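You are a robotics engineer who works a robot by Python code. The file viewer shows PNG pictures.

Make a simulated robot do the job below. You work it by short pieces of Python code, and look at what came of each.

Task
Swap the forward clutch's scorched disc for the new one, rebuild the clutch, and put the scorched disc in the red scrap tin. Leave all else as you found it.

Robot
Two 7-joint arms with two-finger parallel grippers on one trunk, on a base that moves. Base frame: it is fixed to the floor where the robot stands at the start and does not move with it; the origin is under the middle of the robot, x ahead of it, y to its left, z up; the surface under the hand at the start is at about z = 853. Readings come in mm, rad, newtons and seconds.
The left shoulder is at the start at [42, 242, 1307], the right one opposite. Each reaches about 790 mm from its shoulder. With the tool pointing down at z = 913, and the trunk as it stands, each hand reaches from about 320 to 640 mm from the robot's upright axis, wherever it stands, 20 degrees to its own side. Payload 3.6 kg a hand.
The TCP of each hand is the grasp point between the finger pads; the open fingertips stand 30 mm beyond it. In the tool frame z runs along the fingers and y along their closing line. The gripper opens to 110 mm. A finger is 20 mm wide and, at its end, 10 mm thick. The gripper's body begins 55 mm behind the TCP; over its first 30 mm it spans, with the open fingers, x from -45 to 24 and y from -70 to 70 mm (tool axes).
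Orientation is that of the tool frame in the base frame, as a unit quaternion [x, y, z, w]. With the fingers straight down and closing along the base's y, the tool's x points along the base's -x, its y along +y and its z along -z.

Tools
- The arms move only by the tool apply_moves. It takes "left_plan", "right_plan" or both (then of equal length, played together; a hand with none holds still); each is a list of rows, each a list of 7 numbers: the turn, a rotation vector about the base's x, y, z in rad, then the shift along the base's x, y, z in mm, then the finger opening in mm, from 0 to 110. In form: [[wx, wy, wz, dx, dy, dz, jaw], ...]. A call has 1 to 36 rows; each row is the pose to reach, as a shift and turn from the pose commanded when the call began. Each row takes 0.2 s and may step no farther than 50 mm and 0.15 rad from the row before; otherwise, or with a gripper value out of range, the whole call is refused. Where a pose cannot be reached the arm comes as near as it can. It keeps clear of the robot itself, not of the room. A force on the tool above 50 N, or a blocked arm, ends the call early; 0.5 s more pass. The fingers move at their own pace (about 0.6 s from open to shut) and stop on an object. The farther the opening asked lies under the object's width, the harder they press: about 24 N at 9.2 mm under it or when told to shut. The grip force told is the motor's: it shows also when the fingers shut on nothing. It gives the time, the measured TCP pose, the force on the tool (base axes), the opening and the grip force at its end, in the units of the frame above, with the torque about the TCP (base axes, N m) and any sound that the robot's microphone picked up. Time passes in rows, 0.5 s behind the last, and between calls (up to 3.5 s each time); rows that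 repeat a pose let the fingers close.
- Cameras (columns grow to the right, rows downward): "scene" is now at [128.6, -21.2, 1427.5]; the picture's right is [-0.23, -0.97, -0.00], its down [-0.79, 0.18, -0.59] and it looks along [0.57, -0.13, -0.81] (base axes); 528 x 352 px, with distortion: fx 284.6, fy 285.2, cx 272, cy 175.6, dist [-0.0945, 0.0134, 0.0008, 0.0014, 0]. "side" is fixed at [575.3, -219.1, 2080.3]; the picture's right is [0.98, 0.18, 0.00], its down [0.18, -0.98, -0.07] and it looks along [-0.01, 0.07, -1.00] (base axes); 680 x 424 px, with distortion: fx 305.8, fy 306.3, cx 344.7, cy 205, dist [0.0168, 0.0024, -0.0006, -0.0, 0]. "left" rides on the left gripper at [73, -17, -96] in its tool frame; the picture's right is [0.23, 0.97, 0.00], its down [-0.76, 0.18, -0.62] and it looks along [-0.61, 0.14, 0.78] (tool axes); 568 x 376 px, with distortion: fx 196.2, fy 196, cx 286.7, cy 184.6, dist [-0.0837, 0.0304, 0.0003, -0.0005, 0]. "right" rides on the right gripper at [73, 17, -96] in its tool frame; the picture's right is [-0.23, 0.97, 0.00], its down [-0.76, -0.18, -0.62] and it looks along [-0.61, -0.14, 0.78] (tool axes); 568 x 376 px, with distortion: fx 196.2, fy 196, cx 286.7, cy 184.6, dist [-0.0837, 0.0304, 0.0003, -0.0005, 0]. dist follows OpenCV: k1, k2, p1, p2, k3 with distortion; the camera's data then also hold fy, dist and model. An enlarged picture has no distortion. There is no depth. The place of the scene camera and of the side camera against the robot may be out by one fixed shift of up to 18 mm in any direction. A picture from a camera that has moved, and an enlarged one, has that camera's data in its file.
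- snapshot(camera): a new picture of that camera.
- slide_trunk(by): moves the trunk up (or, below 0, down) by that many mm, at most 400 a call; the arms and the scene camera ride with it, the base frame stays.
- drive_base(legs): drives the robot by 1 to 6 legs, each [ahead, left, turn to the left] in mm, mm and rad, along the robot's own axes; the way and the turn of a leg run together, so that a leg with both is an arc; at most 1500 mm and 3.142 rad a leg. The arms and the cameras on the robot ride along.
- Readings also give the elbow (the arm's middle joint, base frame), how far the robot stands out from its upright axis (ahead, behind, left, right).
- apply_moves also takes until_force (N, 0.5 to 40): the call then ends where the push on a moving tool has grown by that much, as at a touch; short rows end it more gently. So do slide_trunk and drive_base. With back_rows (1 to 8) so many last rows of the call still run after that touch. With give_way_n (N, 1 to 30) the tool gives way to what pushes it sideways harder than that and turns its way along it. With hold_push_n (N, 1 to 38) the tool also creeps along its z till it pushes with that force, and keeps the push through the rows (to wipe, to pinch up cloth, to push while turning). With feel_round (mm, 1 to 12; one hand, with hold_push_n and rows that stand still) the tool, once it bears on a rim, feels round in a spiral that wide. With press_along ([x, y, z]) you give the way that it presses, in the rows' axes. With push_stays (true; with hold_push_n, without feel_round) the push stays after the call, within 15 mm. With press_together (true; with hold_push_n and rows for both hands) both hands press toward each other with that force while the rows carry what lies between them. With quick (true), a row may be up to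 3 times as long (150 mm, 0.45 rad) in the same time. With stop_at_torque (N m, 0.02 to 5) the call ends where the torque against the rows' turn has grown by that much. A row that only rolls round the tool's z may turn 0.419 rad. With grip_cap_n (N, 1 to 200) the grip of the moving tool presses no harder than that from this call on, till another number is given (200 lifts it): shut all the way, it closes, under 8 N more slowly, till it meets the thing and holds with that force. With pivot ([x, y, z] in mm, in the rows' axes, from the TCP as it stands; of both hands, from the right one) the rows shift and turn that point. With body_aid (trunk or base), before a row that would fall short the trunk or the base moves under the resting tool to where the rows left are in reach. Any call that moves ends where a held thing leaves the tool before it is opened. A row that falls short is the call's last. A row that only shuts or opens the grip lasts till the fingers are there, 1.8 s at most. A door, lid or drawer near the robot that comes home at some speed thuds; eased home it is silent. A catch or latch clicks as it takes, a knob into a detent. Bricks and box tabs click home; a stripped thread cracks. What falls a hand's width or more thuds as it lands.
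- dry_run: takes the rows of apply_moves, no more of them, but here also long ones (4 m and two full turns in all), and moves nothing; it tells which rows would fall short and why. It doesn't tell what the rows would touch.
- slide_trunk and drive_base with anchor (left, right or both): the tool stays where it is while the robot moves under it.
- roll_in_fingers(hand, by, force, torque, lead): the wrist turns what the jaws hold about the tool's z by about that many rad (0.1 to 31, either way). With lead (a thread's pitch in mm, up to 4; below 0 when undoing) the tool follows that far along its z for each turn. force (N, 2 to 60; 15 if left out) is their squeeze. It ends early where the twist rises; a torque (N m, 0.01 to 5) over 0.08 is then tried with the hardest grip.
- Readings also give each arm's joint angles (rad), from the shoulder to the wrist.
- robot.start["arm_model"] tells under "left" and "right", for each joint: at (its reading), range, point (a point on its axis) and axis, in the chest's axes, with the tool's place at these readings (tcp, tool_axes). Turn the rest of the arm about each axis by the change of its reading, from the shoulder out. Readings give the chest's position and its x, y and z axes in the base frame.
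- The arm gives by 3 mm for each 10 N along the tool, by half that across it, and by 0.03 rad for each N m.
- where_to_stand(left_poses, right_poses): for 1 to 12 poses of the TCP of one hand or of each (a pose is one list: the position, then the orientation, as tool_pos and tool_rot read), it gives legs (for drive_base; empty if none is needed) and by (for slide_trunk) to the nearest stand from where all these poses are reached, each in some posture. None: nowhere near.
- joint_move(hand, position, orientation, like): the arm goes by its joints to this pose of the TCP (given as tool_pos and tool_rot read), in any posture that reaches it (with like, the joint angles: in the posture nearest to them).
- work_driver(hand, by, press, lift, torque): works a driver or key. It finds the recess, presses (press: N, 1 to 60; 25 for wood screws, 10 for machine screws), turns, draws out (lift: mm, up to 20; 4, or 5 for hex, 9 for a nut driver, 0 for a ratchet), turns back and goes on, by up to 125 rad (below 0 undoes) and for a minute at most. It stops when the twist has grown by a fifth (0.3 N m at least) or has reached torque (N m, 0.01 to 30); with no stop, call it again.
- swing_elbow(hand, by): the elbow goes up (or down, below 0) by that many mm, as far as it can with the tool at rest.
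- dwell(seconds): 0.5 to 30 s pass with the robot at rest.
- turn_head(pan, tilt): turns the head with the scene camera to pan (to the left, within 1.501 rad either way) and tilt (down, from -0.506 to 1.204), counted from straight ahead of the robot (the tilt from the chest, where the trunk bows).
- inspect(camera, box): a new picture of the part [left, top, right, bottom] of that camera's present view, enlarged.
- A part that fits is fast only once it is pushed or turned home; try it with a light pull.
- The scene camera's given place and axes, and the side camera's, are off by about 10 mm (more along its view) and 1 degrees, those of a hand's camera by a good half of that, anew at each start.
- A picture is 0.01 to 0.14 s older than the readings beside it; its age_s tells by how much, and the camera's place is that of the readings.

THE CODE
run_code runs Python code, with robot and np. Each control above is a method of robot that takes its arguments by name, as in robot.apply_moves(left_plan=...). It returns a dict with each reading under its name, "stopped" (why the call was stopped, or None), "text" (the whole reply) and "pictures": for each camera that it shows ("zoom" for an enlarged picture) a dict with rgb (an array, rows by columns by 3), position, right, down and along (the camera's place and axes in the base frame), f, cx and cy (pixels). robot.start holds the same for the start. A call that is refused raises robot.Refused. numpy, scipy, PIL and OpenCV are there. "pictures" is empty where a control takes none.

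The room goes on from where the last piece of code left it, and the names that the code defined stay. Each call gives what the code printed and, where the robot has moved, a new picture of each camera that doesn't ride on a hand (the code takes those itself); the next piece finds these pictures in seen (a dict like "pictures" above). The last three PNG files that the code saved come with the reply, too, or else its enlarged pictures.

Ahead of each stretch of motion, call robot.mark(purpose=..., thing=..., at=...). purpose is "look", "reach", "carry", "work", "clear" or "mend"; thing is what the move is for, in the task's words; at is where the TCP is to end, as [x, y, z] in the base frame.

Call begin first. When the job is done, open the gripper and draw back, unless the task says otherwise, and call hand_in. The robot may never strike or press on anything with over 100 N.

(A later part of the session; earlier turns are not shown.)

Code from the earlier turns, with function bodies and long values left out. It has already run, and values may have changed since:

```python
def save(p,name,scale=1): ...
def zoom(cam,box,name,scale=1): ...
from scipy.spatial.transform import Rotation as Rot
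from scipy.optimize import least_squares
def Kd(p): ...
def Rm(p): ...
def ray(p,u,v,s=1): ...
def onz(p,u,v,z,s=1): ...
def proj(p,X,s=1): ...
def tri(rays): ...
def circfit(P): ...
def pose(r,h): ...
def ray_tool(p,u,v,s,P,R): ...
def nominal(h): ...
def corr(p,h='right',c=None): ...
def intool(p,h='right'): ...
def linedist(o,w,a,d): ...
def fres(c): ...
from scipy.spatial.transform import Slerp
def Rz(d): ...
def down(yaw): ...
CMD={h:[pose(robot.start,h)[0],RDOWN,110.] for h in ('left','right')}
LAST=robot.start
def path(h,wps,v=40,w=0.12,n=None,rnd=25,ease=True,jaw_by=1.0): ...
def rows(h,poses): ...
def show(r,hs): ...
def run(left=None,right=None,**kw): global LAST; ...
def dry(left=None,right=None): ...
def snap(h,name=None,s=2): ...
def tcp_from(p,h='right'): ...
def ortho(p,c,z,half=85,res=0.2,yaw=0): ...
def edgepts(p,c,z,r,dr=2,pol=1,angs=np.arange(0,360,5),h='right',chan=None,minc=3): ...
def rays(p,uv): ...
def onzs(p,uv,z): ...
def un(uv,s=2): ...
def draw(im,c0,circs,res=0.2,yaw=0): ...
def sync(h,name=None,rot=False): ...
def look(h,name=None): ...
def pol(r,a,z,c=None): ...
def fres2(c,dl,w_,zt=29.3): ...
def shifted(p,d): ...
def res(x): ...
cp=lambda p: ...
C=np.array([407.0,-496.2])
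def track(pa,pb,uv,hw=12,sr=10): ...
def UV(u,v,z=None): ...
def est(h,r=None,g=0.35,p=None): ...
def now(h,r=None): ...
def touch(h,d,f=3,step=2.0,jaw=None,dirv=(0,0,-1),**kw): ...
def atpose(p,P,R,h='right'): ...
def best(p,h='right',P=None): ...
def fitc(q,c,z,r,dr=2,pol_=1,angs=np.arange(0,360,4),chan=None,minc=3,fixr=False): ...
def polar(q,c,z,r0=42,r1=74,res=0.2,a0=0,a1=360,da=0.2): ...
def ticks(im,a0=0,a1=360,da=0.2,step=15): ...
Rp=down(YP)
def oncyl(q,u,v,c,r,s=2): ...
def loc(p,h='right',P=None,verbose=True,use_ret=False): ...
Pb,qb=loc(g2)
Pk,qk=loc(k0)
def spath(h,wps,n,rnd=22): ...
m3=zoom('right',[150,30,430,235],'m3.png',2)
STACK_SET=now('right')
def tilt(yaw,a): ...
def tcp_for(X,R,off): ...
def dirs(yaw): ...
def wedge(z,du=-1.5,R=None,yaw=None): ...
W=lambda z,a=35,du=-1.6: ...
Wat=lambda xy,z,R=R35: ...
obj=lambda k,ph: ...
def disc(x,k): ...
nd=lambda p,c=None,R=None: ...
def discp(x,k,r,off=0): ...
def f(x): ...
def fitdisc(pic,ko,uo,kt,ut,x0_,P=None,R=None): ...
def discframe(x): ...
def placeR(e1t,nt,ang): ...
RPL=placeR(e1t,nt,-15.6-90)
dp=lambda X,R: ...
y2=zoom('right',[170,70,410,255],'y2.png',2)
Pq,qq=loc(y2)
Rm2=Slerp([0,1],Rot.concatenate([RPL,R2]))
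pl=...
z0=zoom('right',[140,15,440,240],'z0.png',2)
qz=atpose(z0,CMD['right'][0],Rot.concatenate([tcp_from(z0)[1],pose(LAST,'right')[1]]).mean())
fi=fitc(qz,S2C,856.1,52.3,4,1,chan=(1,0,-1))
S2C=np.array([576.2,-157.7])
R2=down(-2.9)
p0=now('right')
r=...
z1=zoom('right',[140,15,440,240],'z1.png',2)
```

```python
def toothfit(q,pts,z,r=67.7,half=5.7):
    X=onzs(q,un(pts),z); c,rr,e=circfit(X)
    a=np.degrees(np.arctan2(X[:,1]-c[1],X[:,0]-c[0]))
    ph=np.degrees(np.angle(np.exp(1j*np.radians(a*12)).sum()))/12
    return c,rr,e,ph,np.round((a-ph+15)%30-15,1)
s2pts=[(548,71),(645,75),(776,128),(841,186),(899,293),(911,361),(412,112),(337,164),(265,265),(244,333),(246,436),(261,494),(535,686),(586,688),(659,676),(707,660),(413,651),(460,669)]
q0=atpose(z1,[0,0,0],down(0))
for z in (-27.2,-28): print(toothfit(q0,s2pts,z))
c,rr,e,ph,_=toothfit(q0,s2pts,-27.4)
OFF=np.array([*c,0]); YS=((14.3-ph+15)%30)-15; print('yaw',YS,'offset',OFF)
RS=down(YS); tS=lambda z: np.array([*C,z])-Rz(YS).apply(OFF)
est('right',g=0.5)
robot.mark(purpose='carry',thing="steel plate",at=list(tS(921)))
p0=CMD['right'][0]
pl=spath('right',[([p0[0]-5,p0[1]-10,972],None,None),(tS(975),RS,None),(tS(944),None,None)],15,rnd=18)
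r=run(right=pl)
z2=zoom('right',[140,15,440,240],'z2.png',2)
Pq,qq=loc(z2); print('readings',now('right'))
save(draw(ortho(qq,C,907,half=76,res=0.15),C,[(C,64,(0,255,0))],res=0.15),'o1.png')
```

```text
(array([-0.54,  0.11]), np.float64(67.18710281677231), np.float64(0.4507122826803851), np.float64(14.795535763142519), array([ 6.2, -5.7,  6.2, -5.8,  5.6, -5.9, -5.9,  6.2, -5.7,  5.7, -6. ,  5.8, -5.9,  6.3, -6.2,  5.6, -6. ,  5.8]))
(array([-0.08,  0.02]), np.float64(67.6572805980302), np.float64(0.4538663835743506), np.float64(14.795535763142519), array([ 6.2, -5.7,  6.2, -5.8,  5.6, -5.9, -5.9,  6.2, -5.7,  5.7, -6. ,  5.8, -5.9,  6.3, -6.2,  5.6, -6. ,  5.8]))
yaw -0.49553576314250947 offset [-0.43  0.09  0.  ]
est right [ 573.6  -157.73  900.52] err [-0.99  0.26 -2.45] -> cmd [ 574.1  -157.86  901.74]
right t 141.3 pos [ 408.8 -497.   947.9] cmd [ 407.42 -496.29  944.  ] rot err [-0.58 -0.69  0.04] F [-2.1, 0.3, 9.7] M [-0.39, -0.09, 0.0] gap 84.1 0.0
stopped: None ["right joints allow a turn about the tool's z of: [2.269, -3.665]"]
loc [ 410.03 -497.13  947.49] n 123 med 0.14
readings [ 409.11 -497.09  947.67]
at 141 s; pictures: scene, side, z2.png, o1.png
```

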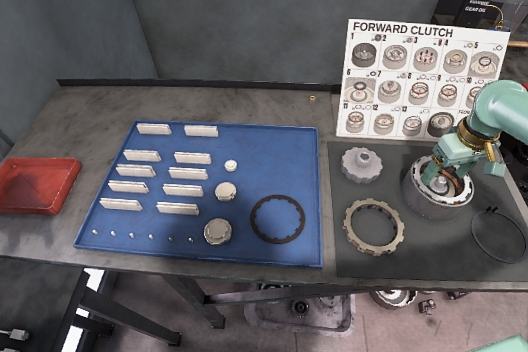

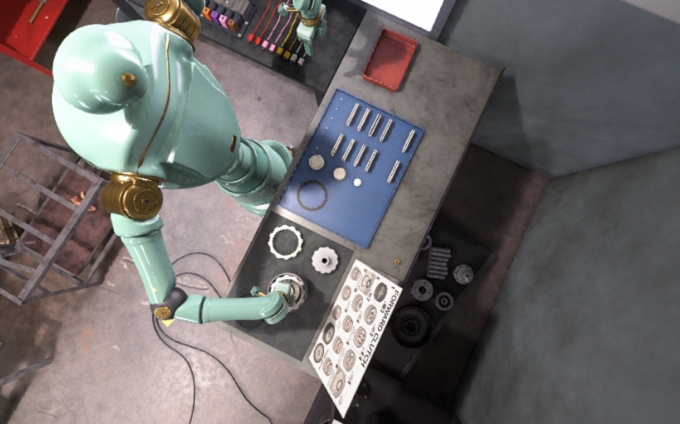

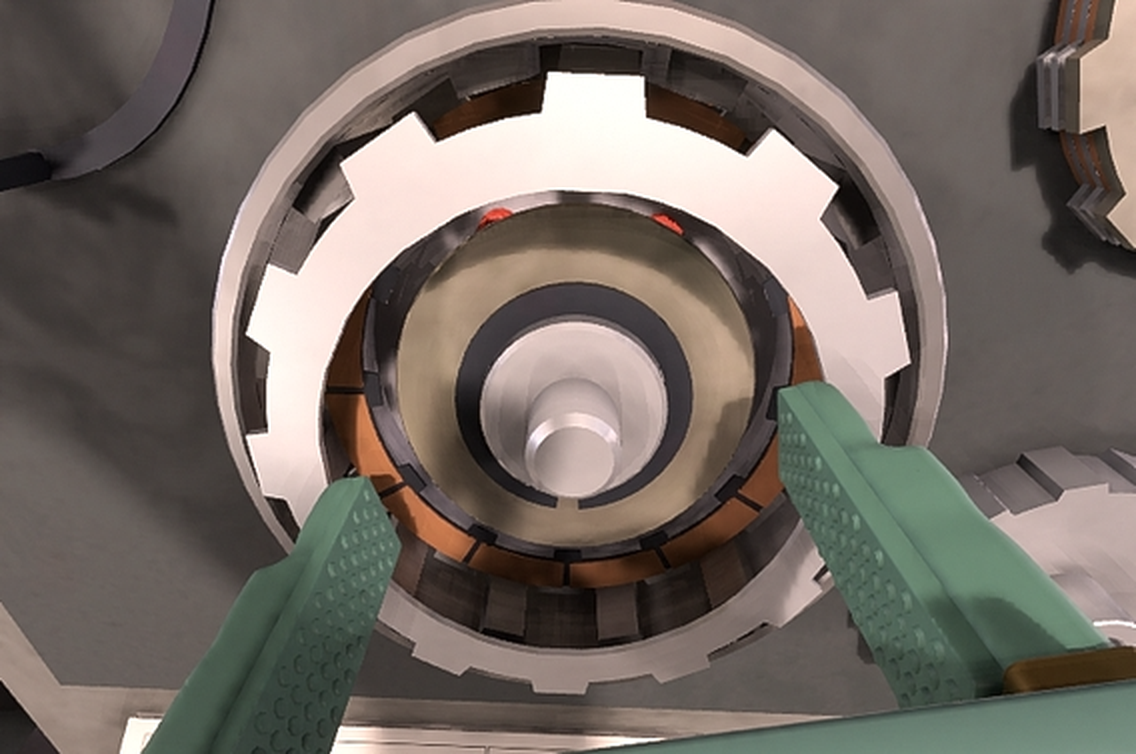

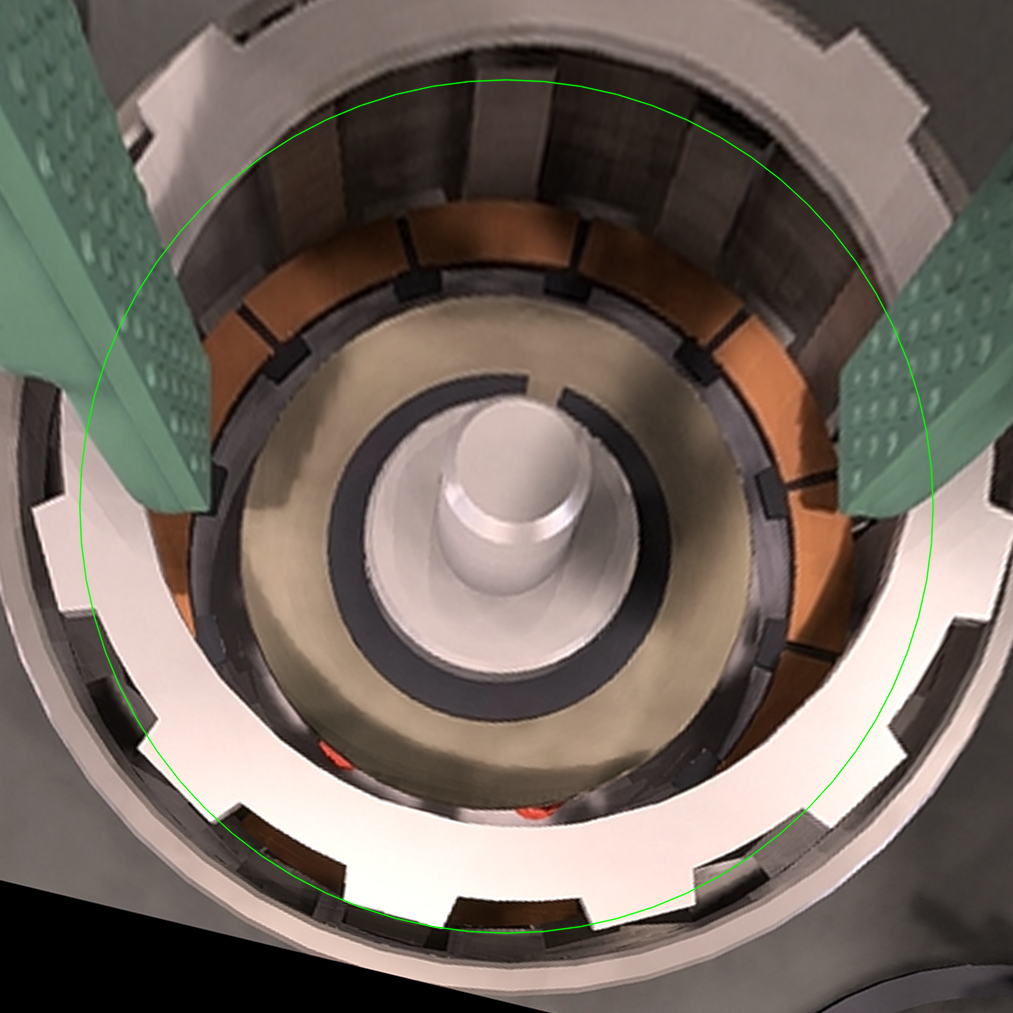

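```python
OFF=np.array([-0.15,0.03,0]); tS=lambda z: np.array([*C,z])-Rz(YS).apply(OFF)
robot.mark(purpose='mend',thing="steel plate",at=list(tS(951)))
p0=CMD['right'][0].copy()
r=run(right=[(p0+[-0.3,0,5],RS,89),(p0+[-1.8,0.5,7],RS,89)])
z2=zoom('right',[140,15,440,240],'z2.png',2)
Pq,qq=loc(z2); print('readings',now('right'))
print(toothfit(qq,s2pts,Pq[2]-27.8)[:4])
```

```text
right t 142.0 pos [ 407.2 -494.9  950.7] cmd [ 405.62 -495.79  951.  ] rot err [-0.   -0.11  0.04] F [-0.6, -0.4, -0.1] M [-0.01, 0.02, 0.04] gap 84.2 0.1
stopped: None ["right joints allow a turn about the tool's z of: [2.269, -3.665]"]
loc [ 407.71 -495.25  950.01] n 138 med 0.15
readings [ 407.18 -495.01  950.53]
(array([ 407.71, -495.21]), np.float64(67.6089722012104), np.float64(0.48819241371455746), np.float64(14.263260322226804))
at 142 s; pictures: scene, side, z2.png
```

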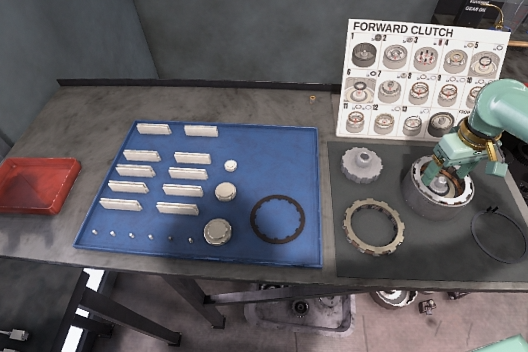

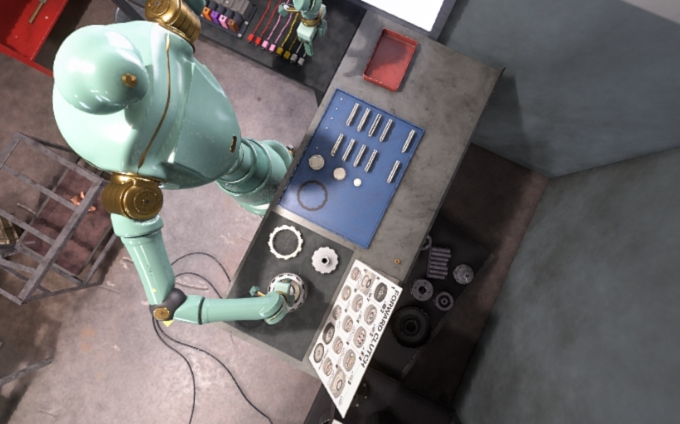

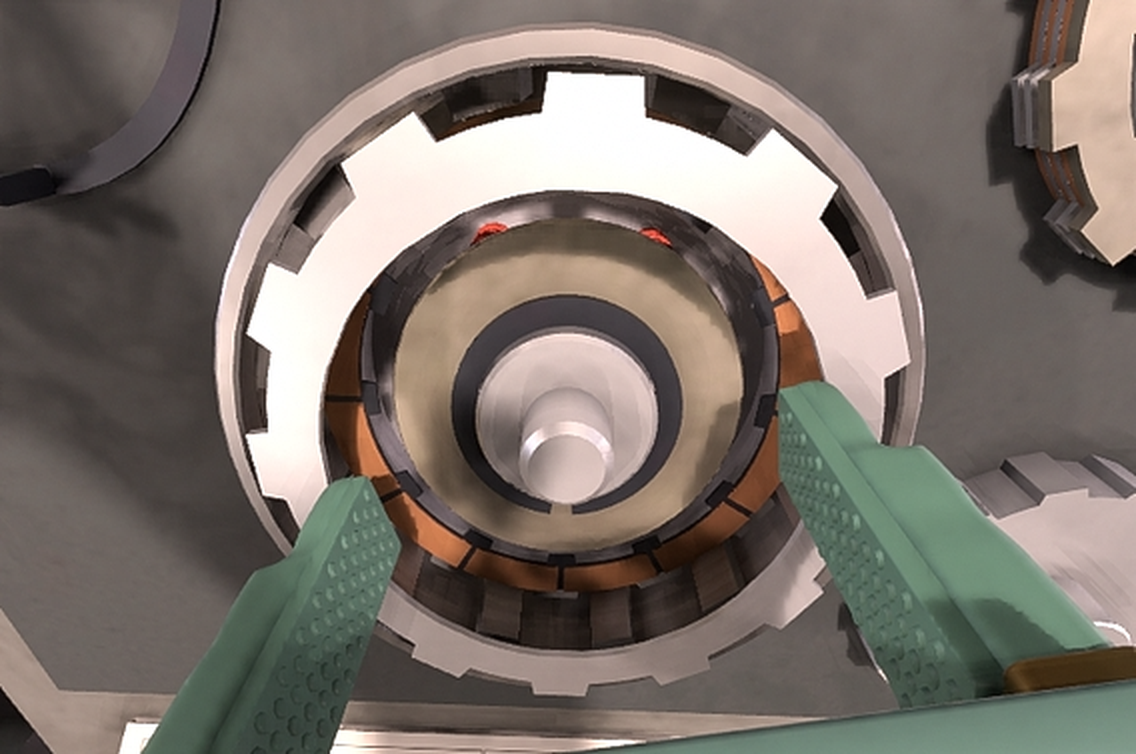

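```python
CMD['right'][0]=Pq.copy()
robot.mark(purpose='carry',thing="steel plate",at=list(tS(920.6)))
r=run(right=[(tS(z),RS,89) for z in (949.5,947,943,939,936,932,928,924,921,918.5,917)],until_force=4)
z2=zoom('right',[140,15,440,240],'z2.png',2)
Pq,qq=loc(z2); print('readings',now('right'))
n1=zoom('scene',[398,135,488,220],'n1.png',2)
```

```text
right t 144.9 pos [ 405.5 -496.6  920.7] cmd [ 405.5 -496.6  920.7] rot err [0. 0. 0.] F [-0.8, -0.5, 0.3] M [0.06, 0.01, 0.01] gap 84.2 0.1
stopped: stopped in row 11 (right hand): the force on the tool changed by as much as was asked; the commanded pose now lies on the row's line, as far along as the tool got ["right joints allow a turn about the tool's z of: [2.269, -3.665]", "stopped in row 11 (right hand): the force on the tool changed by as much as was asked; the commanded pose now lies on the row's line, as far along as the tool got"]
loc [ 406.54 -496.77  920.34] n 114 med 0.16
readings [ 406.17 -496.47  920.04]
at 145 s; pictures: scene, side, z2.png, n1.png
```

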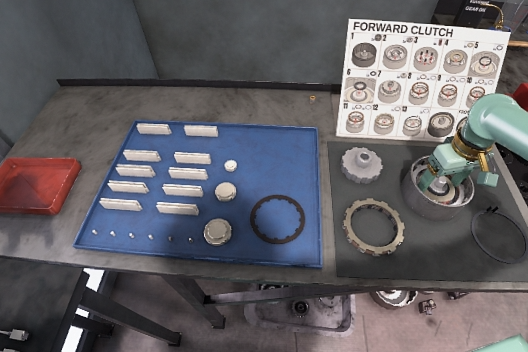

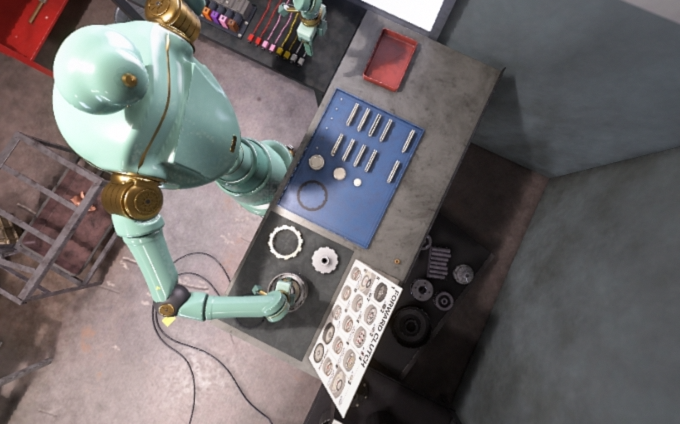

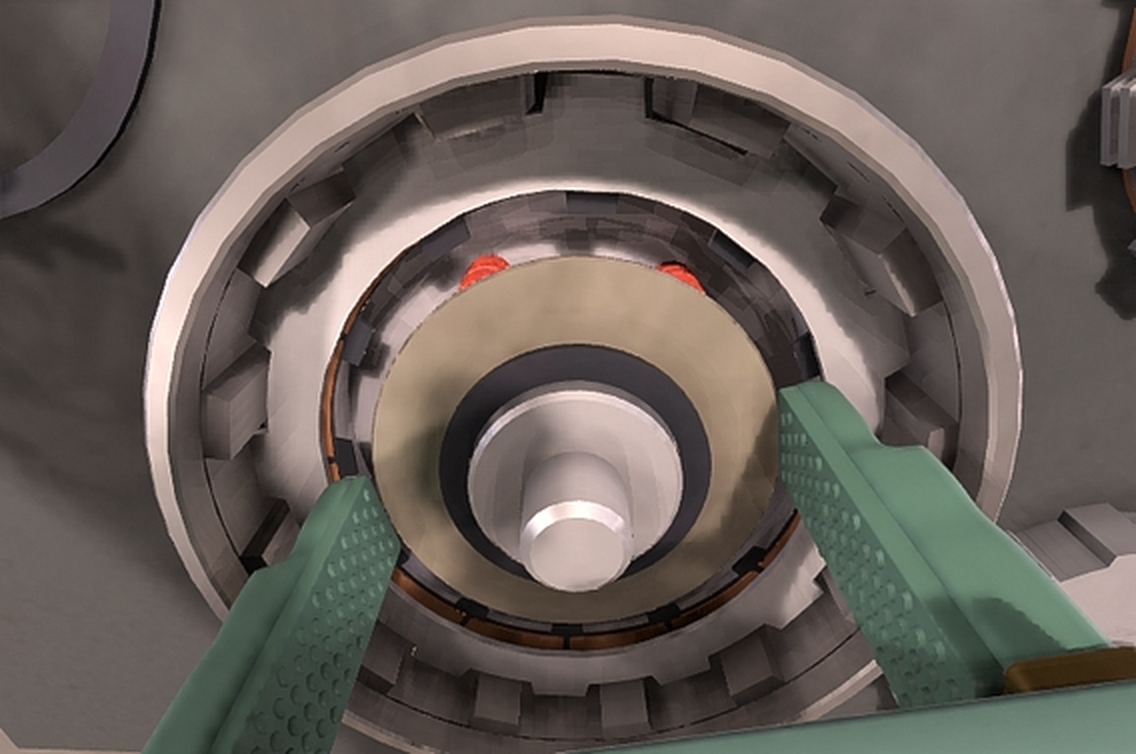

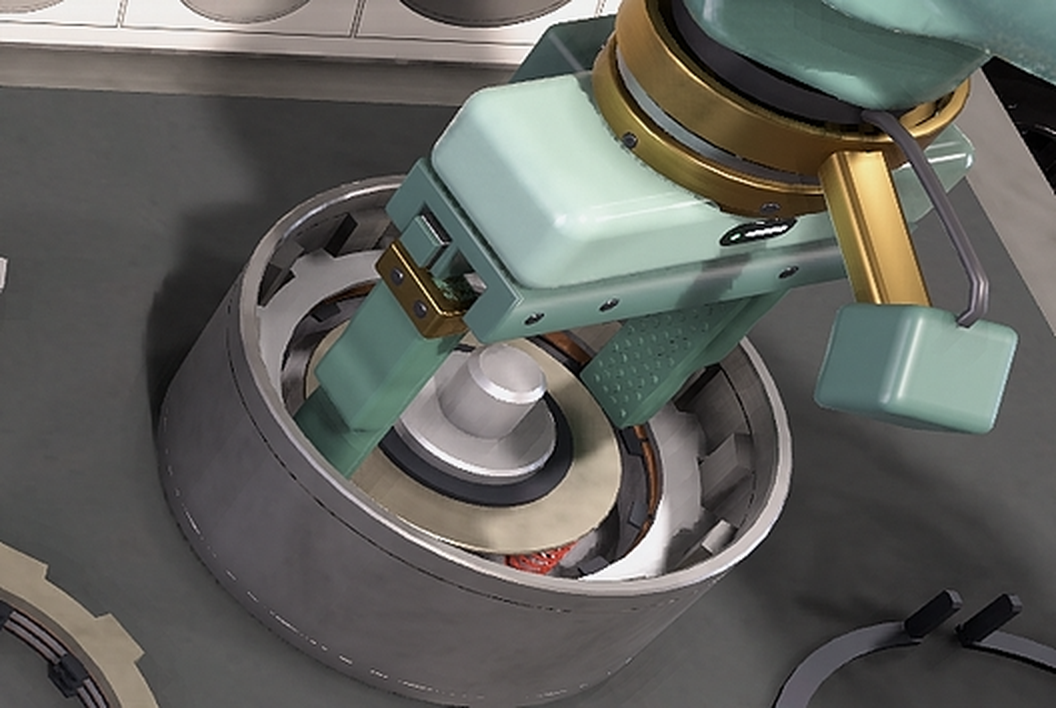

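```python
CMD['right']=[Pq.copy(),RS,89]; p0=Pq.copy()
robot.mark(purpose='clear',thing="steel plate",at=list(p0+[0,0,38]))
r=run(right=[(p0+[0,0,1.2],RS,78),(p0+[0,0,5],RS,74),(p0+[0,0,20],RS,70),(p0+[0,0,38],RS,68)])
y2=zoom('right',[170,40,410,230],'y2.png',2); Pq,qq=loc(y2)
CMD['right'][0]=0.5*Pq+0.5*CMD['right'][0]
SC=STACK_SET[:2].copy()
robot.mark(purpose='reach',thing="upper clutch plates",at=[*SC,908])
pl=spath('right',[([*(C+[-5,18]),972],down(-4),68),([*SC,965],Rp,68),([*SC,908],Rp,68)],10,rnd=16)
r=run(right=pl)
est('right',g=0.5)
z0=zoom('right',[150,30,430,235],'z0.png',2)
qz=atpose(z0,CMD['right'][0],Rot.concatenate([tcp_from(z0)[1],pose(LAST,'right')[1]]).mean())
save(draw(ortho(qz,SC,869.8,half=76,res=0.15),SC,[(SC,52.8,(0,255,0)),(SC,63,(0,255,0))],res=0.15),'o1.png')
```

```text
right t 146.5 pos [ 405.4 -496.8  958.1] cmd [ 406.54 -496.77  958.34] rot err [-0.23  0.   -0.08] F [0.1, -0.4, 0.0] M [0.01, 0.03, 0.02] gap 68.2 0.1
stopped: None ["right joints allow a turn about the tool's z of: [2.269, -3.665]"]
loc [ 405.58 -497.44  957.35] n 121 med 0.13
right t 149.0 pos [ 360.5 -316.8  906.6] cmd [ 359.23 -316.43  908.  ] rot err [-0.1   0.13  0.2 ] F [-0.7, -0.7, -0.5] M [0.0, 0.02, 0.0] gap 68.2 0.0
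stopped: None ["right joints allow a turn about the tool's z of: [1.396, -4.538]"]
est right [ 361.01 -316.7   906.77] err [ 1.78 -0.27 -1.23] -> cmd [ 360.12 -316.56  907.39]
at 149 s; pictures: scene, side, y2.png, z0.png, o1.png
```

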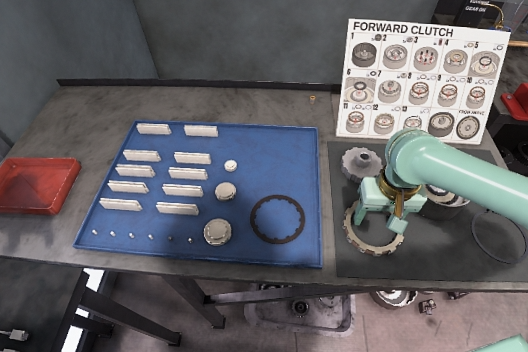

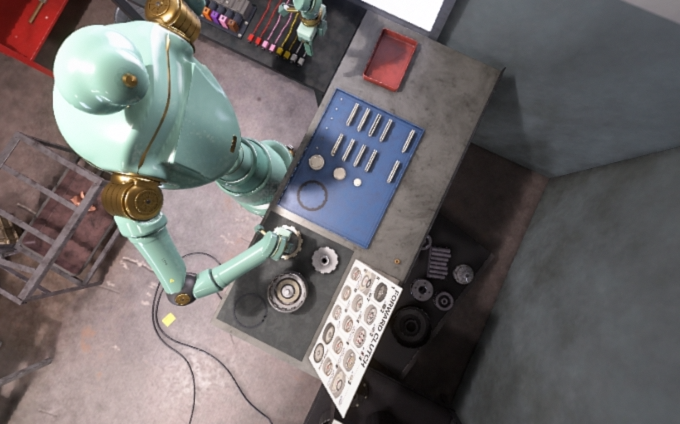

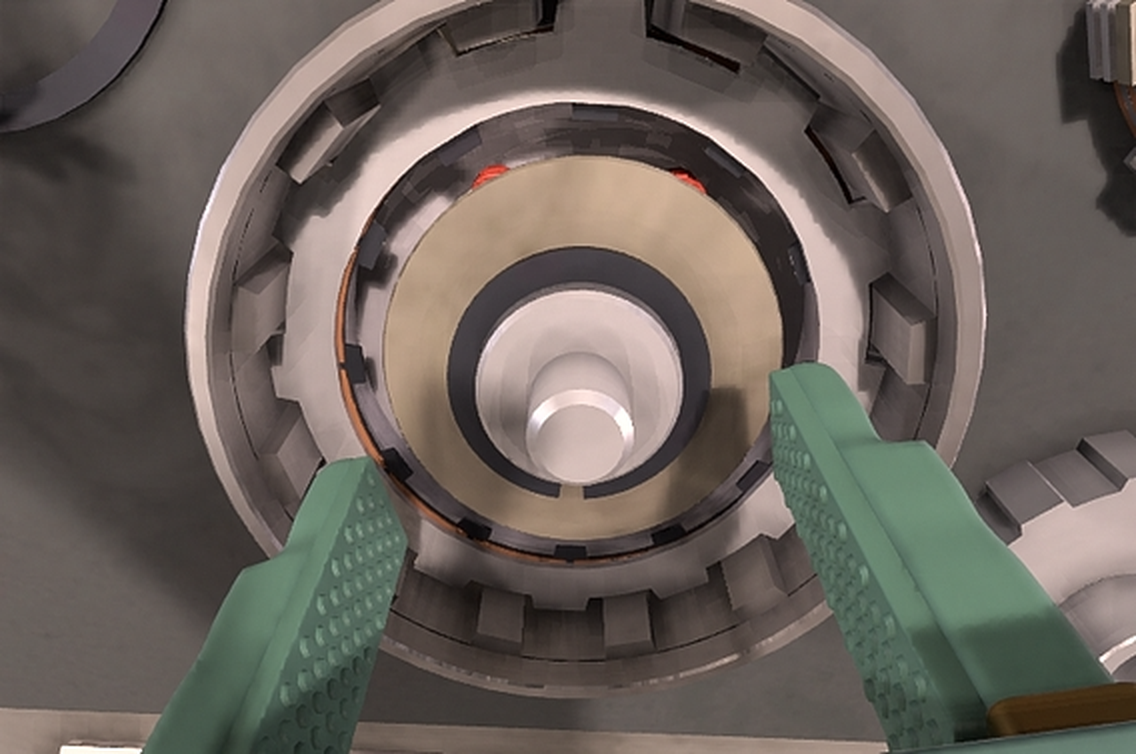

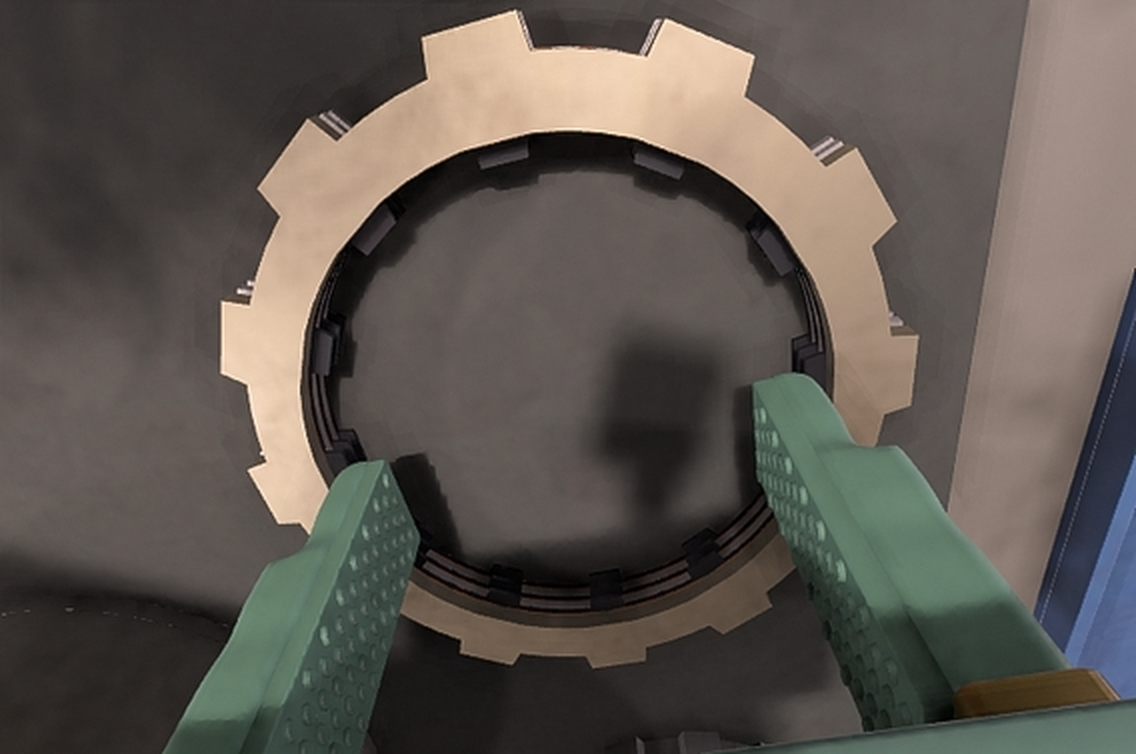

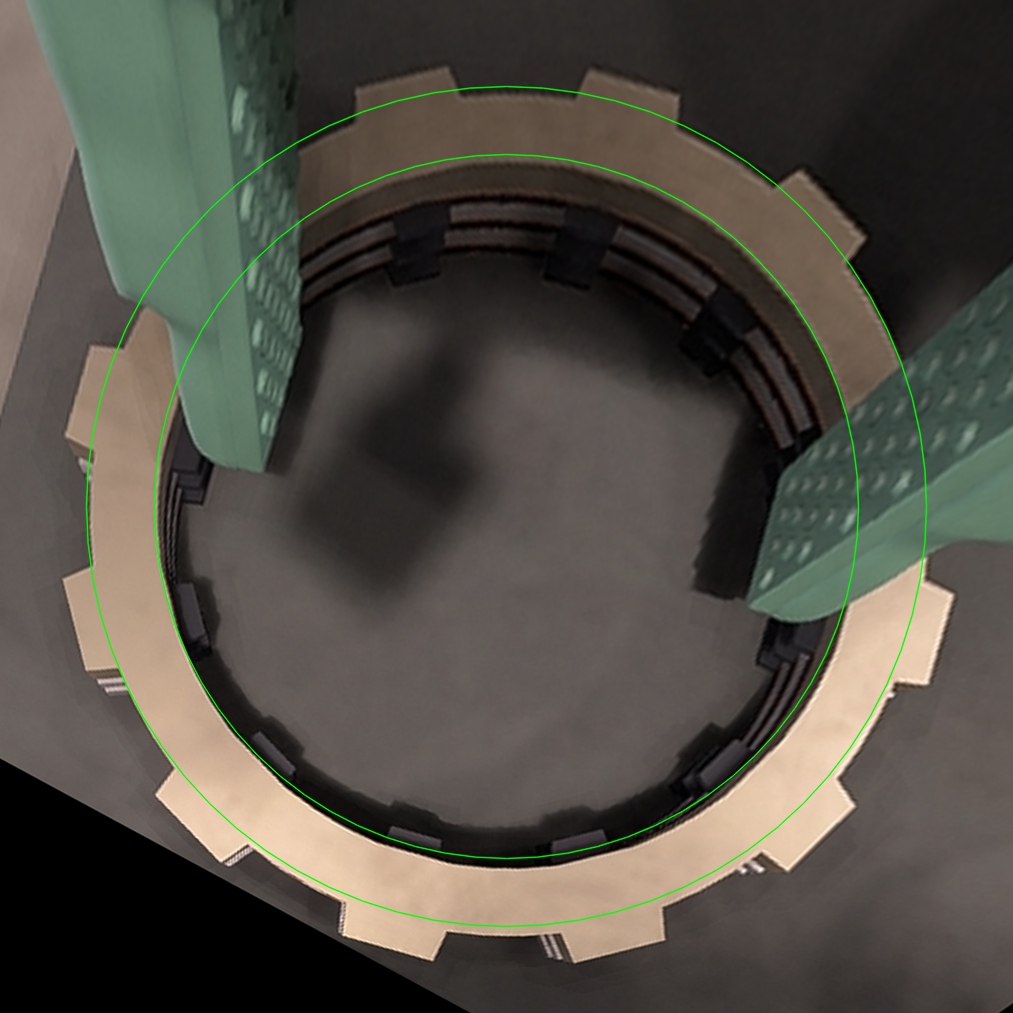

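```python
SC=SC+[-1.3,-0.4]
robot.mark(purpose='reach',thing="upper clutch plates",at=[*SC,883.5])
r=run(right=[(np.array([*SC,z]),Rp,70) for z in (902,897,892,888,885,883,881,879)],until_force=2.5)
p0=now('right'); CMD['right']=[p0.copy(),Rp,70]; print(p0)
r=run(right=[(p0+[0,0,0.6],Rp,76),(p0+[0,0,-0.6],Rp,90)])
robot.mark(purpose='carry',thing="upper clutch plates",at=list(p0+[0,0,18]))
r=run(right=[(p0+[0,0,z],Rp,90) for z in (2,7,14,18)])
z1=zoom('right',[150,30,430,235],'z1.png',2)
z3=zoom('right',[250,175,335,232],'z3.png',2)
n1=zoom('scene',[335,195,425,275],'n1.png',2)
for uv in [(533,70),(675,80),(300,180),(888,208),(515,745),(600,745),(500,200),(690,205),(505,660),(617,665)]: print(uv,track(m3,z1,uv,10,8))
```

```text
right t 151.2 pos [ 358.1 -316.7  882.6] cmd [ 358.1 -316.7  882.6] rot err [0. 0. 0.] F [-1.1, 0.3, 1.0] M [0.05, 0.0, -0.01] gap 70.3 0.0
stopped: stopped in row 8 (right hand): the force on the tool changed by as much as was asked; the commanded pose now lies on the row's line, as far along as the tool got ["right joints allow a turn about the tool's z of: [1.571, -4.538]", "stopped in row 8 (right hand): the force on the tool changed by as much as was asked; the commanded pose now lies on the row's line, as far along as the tool got"]
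[ 358.06 -316.28  882.2 ]
right t 152.1 pos [ 358.3 -316.1  884.5] cmd [ 358.06 -316.28  881.6 ] rot err [0.13 0.1  0.2 ] F [0.7, -0.6, 4.2] M [0.17, 0.04, 0.08] gap 77.1 0.1
stopped: None ["right joints allow a turn about the tool's z of: [1.571, -4.538]"]
right t 153.6 pos [ 357.5 -316.1  897.4] cmd [ 358.06 -316.28  900.2 ] rot err [0.02 0.11 0.09] F [-0.6, 0.2, -4.8] M [-0.01, -0.02, 0.01] gap 77.1 0.0
stopped: None ["right joints allow a turn about the tool's z of: [1.396, -4.538]"]
(533, 70) (array([2.5 , 1.75]), 0.99)
(675, 80) (array([1.5 , 1.75]), 0.99)
(300, 180) (array([3.25, 0.5 ]), 0.98)
(888, 208) (array([-0.25,  1.75]), 0.99)
(515, 745) (array([-0.25, -0.5 ]), 1.0)
(600, 745) (array([-0.5 , -0.75]), 0.99)
(500, 200) (array([5.75, 0.  ]), 0.99)
(690, 205) (array([1.5, 1.5]), 0.99)
(505, 660) (array([-0.25, -0.5 ]), 0.9)
(617, 665) (array([-0.5, -0.5]), 0.82)
at 155 s; pictures: scene, side, z1.png, z3.png, n1.png
```

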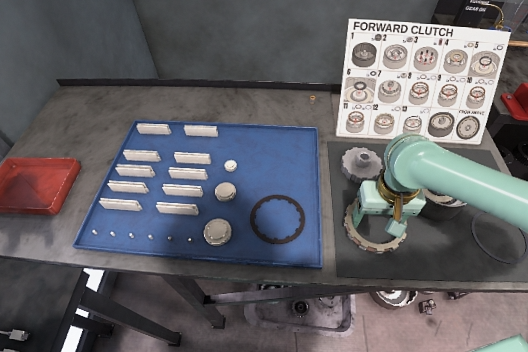

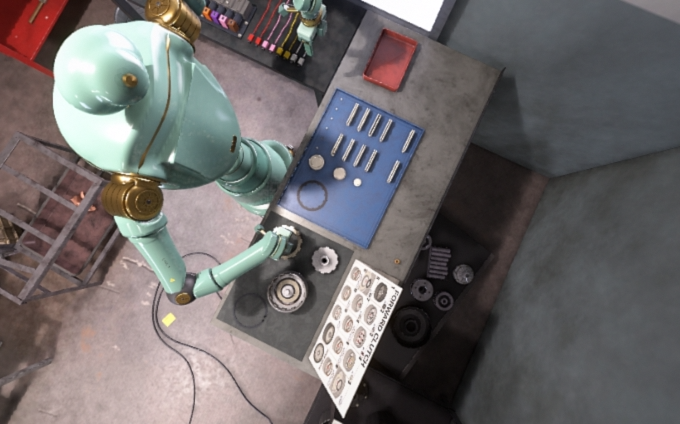

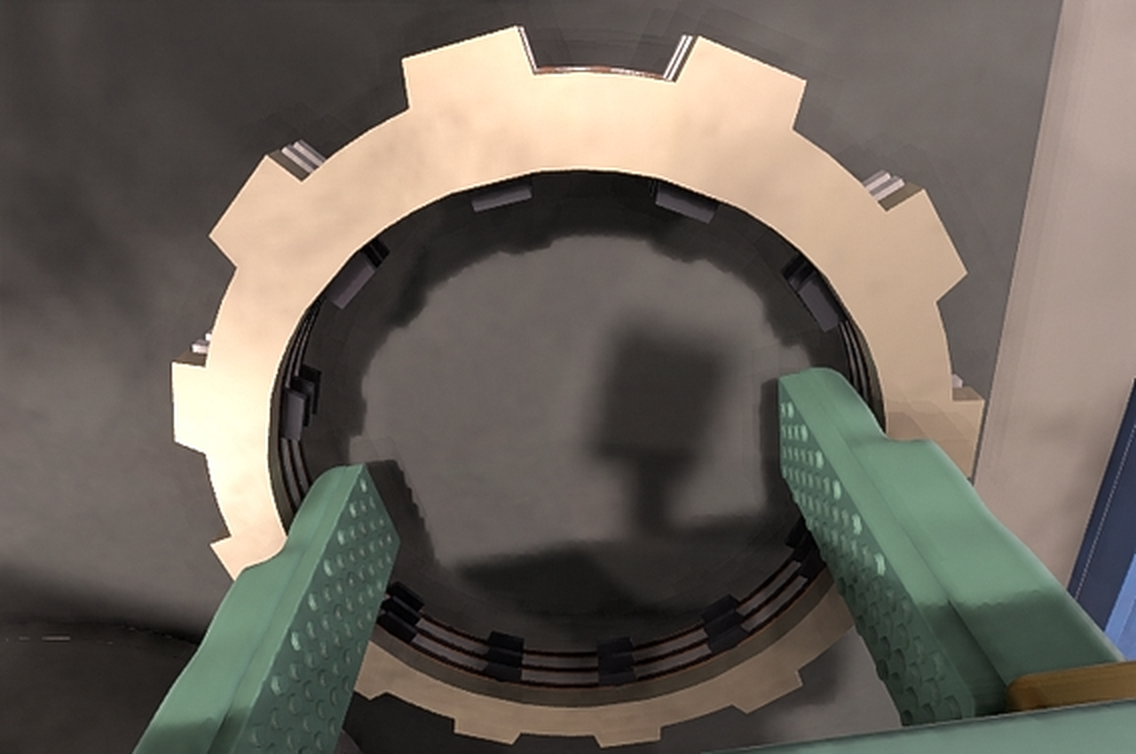

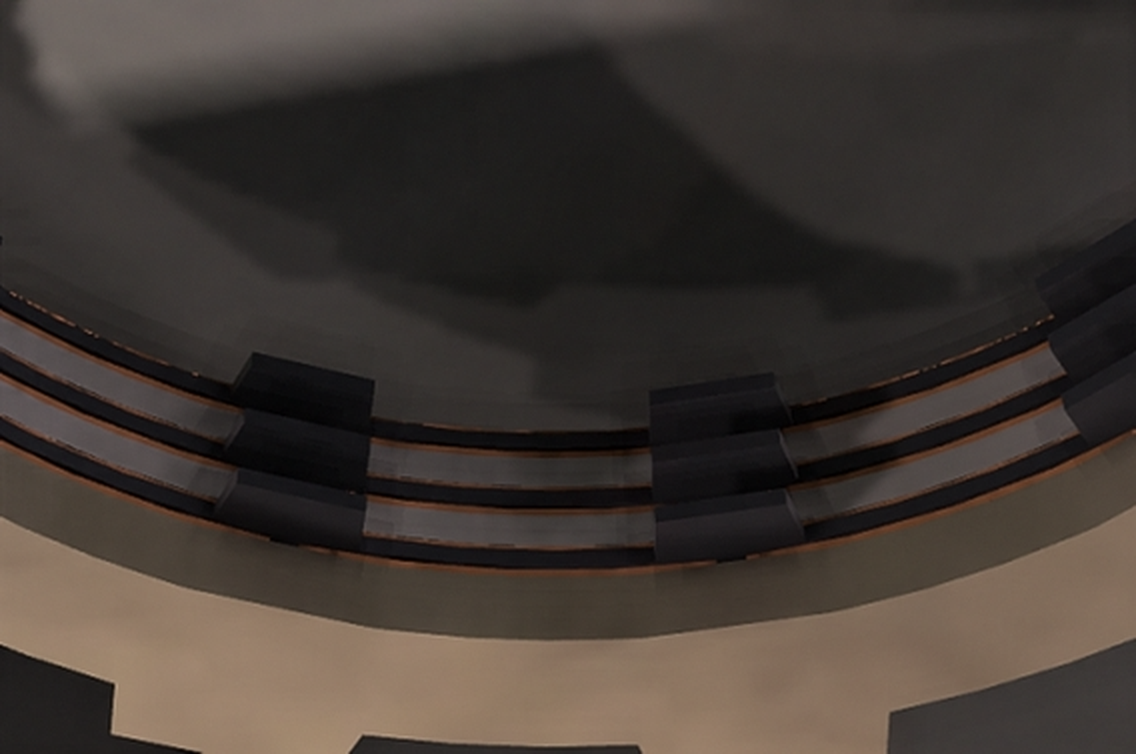

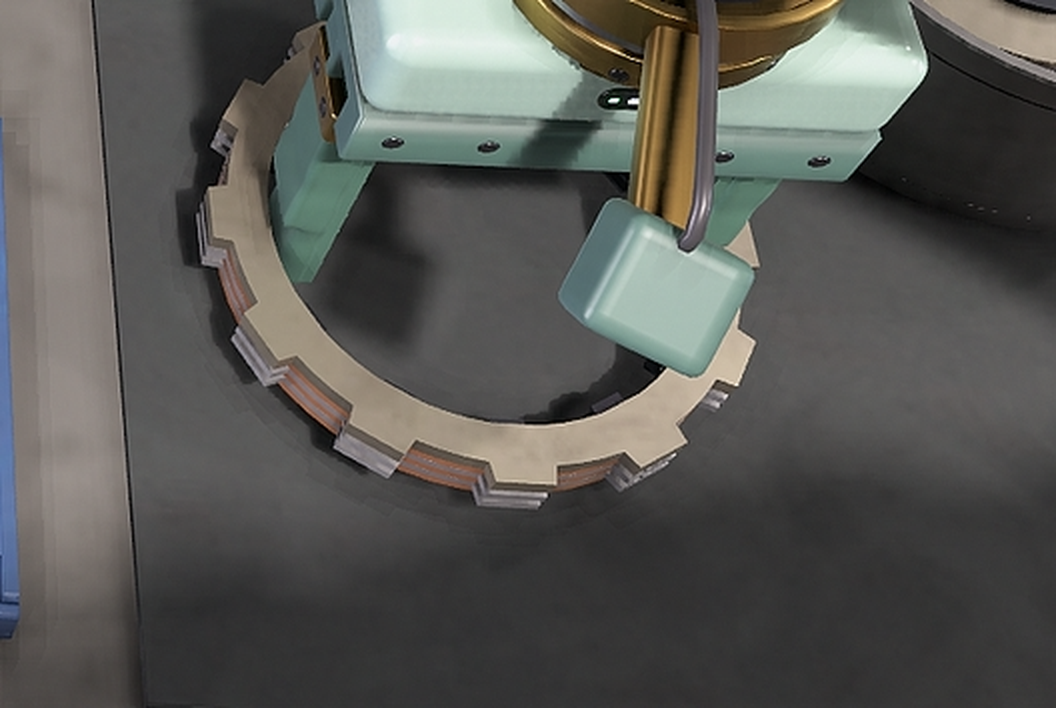

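```python
ppts=[(517,26),(402,60),(700,36),(806,80),(925,190),(967,273),(266,156),(209,236),(173,363),(174,441),(455,733),(514,744),(603,747),(660,741),(750,713),(801,682)]
q0=atpose(z1,[0,0,0],Rp); tf=toothfit(q0,ppts,-13.6); print(tf)
est('right',g=0.5)
p0=CMD['right'][0]
robot.mark(purpose='carry',thing="upper clutch plates",at=[*C,920.6])
pl=spath('right',[([p0[0],p0[1],972],None,None),([*C,975],None,None),([*C,954],None,None)],15,rnd=16)
r=run(right=pl)
z2=zoom('right',[150,30,430,235],'z2.png',2)
print('readings',now('right'))
for uv in [(533,70),(675,80),(300,180),(888,208),(505,660),(617,665)]: print(uv,track(z1,z2,uv,8,6))
n2=zoom('side',[266,268,310,314],'n2.png',2)
```

```text
(array([ 0.31, -0.2 ]), np.float64(67.94926639342847), np.float64(0.9661914623667656), np.float64(13.945756390627848), array([-5.9,  6. ,  6.1, -5.6,  6. , -5.7, -6.1,  5.7, -6.4,  5.4, -6. ,  6.1, -5.7,  5.7, -5.7,  6.1]))
est right [ 358.26 -315.34  898.33] err [ 0.2   0.94 -1.86] -> cmd [ 358.16 -315.81  899.26]
right t 160.3 pos [ 405.7 -496.7  953.3] cmd [ 407.  -496.2  954. ] rot err [0.03 0.23 0.2 ] F [0.8, -0.3, -5.2] M [-0.01, -0.02, 0.02] gap 77.1 0.1
stopped: None ["right joints allow a turn about the tool's z of: [1.92, -4.014]"]
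readings [ 406.73 -497.56  953.3 ]
(533, 70) (array([0., 0.]), 0.99)
(675, 80) (array([0., 0.]), 0.98)
(300, 180) (array([0., 0.]), 0.99)
(888, 208) (array([-0.25,  0.  ]), 0.99)
(505, 660) (array([ 0.25, -0.25]), 0.86)
(617, 665) (array([ 3.25, 12.  ]), 0.63)
at 161 s; pictures: scene, side, z2.png, n2.png
```

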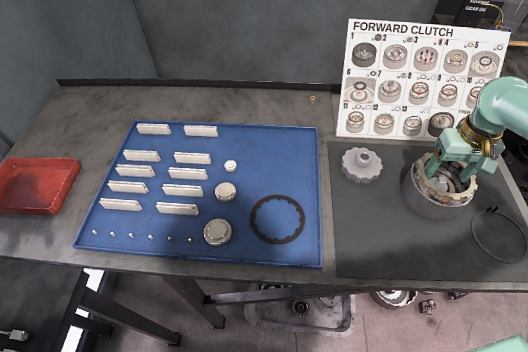

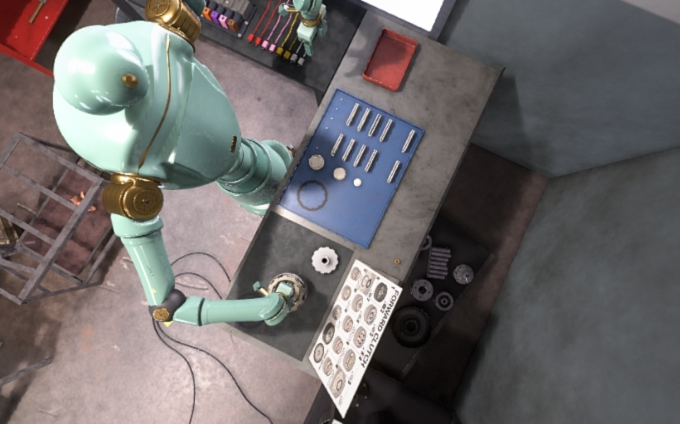

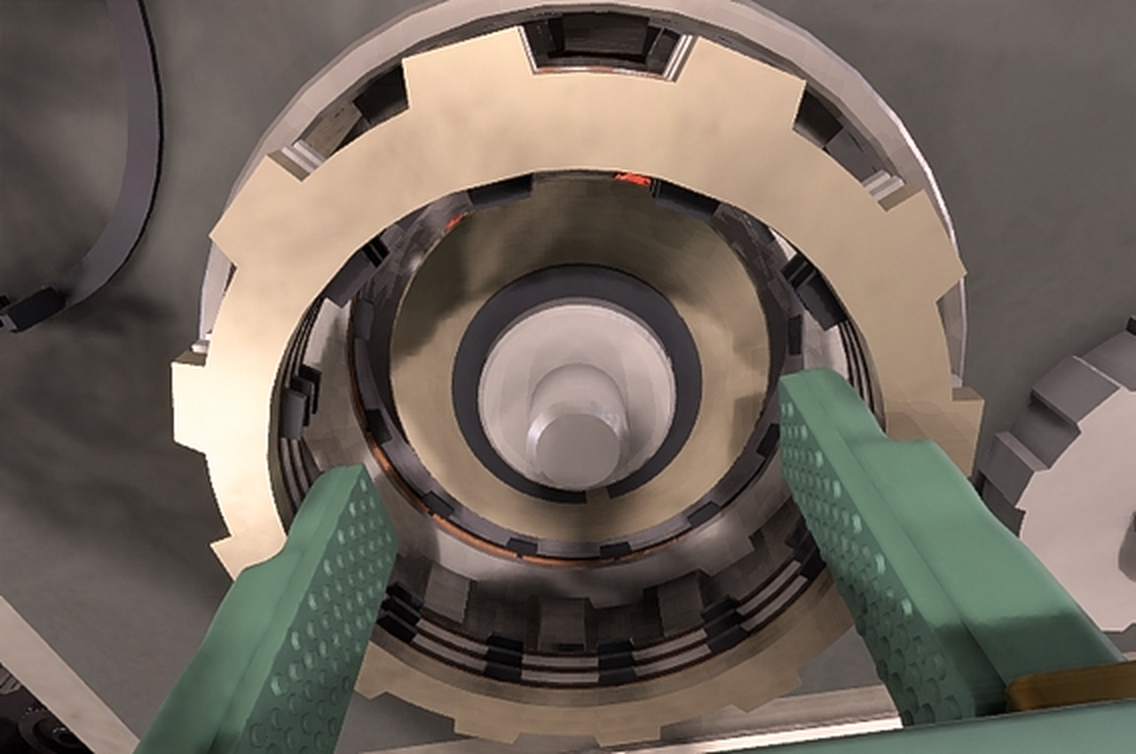

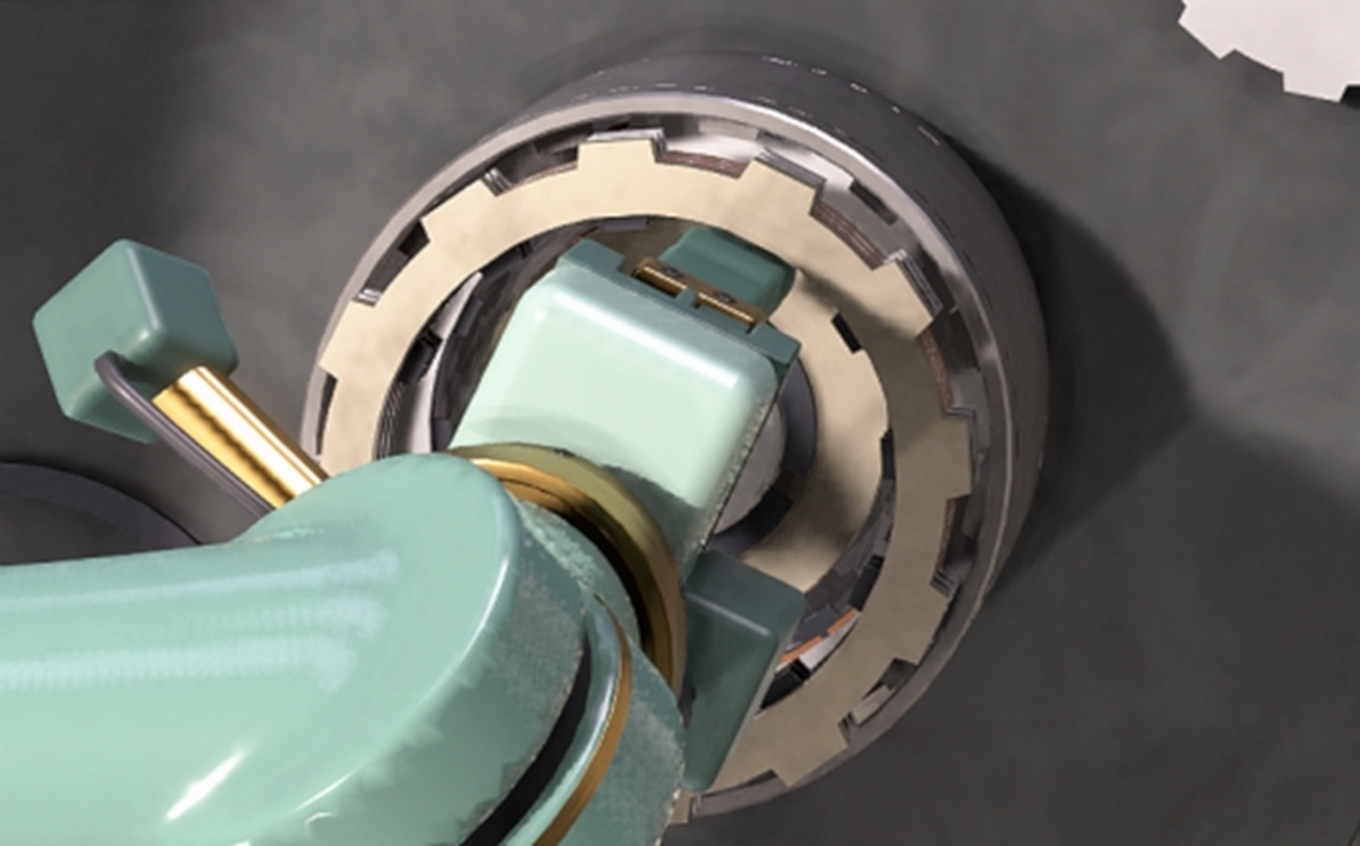

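```python
print('ref small ring',fitc(qb,C,892.6,29,1.5,1,angs=np.arange(60,300,3)),fitc(qk,C,892.6,29,1.5,1,angs=np.arange(60,300,3)))
ref=fitc(qk,C,892.6,29,1.5,1,angs=np.arange(60,300,3))[0]
def loc2(p,P=None):
    P=now('right') if P is None else np.array(P,float)
    R=Rot.concatenate([tcp_from(p)[1],pose(LAST,'right')[1]]).mean(); P0_=P.copy()
    for dr in (2.5,1.0):
        q=atpose(p,P,R)
        u1=edgepts(q,ref[:2],892.6,ref[2],dr,1,np.arange(40,320,3),h=None,minc=6)
        u2=edgepts(q,C,890.6,43.27,dr,-1,np.r_[np.arange(-35,35,2),np.arange(90,130,2),np.arange(200,250,2)],h=None,minc=6)
        def f(d):
            qq_=shifted(q,d)
            return np.r_[np.linalg.norm(onzs(qq_,u1,892.6)[:,:2]-ref[:2],axis=1)-ref[2],np.linalg.norm(onzs(qq_,u2,890.6)[:,:2]-C,axis=1)-43.27,(P[2]+d[2]-P0_[2])*0.5]
        s=least_squares(f,np.zeros(3),loss='cauchy',f_scale=0.15); P=P+s.x
    print('loc2',P,len(u1),len(u2),round(float(np.median(np.abs(s.fun))),2)); return P,atpose(p,P,R)
Pq,qq=loc2(z2); loc(z2)
```

```text
ref small ring (array([ 406.84, -496.57,   28.89]), 80, 0.14) (array([ 406.93, -496.55,   28.89]), 80, 0.14)
loc2 [ 407.19 -498.01  952.78] 94 75 0.16
loc [ 407.43 -497.72  952.92] n 85 med 0.12
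at 163 s; pictures: none, as the robot has not moved
```

```python
import inspect as _i
p=zoom('right',[150,30,430,235],'a.png')
P,q=loc(p)
p0=snap('right','b.png')
print(now('right'))
```

```text
loc [ 407.42 -497.53  952.82] n 87 med 0.12
[ 406.73 -497.56  953.3 ]
at 166 s; pictures: a.png, b.png
```

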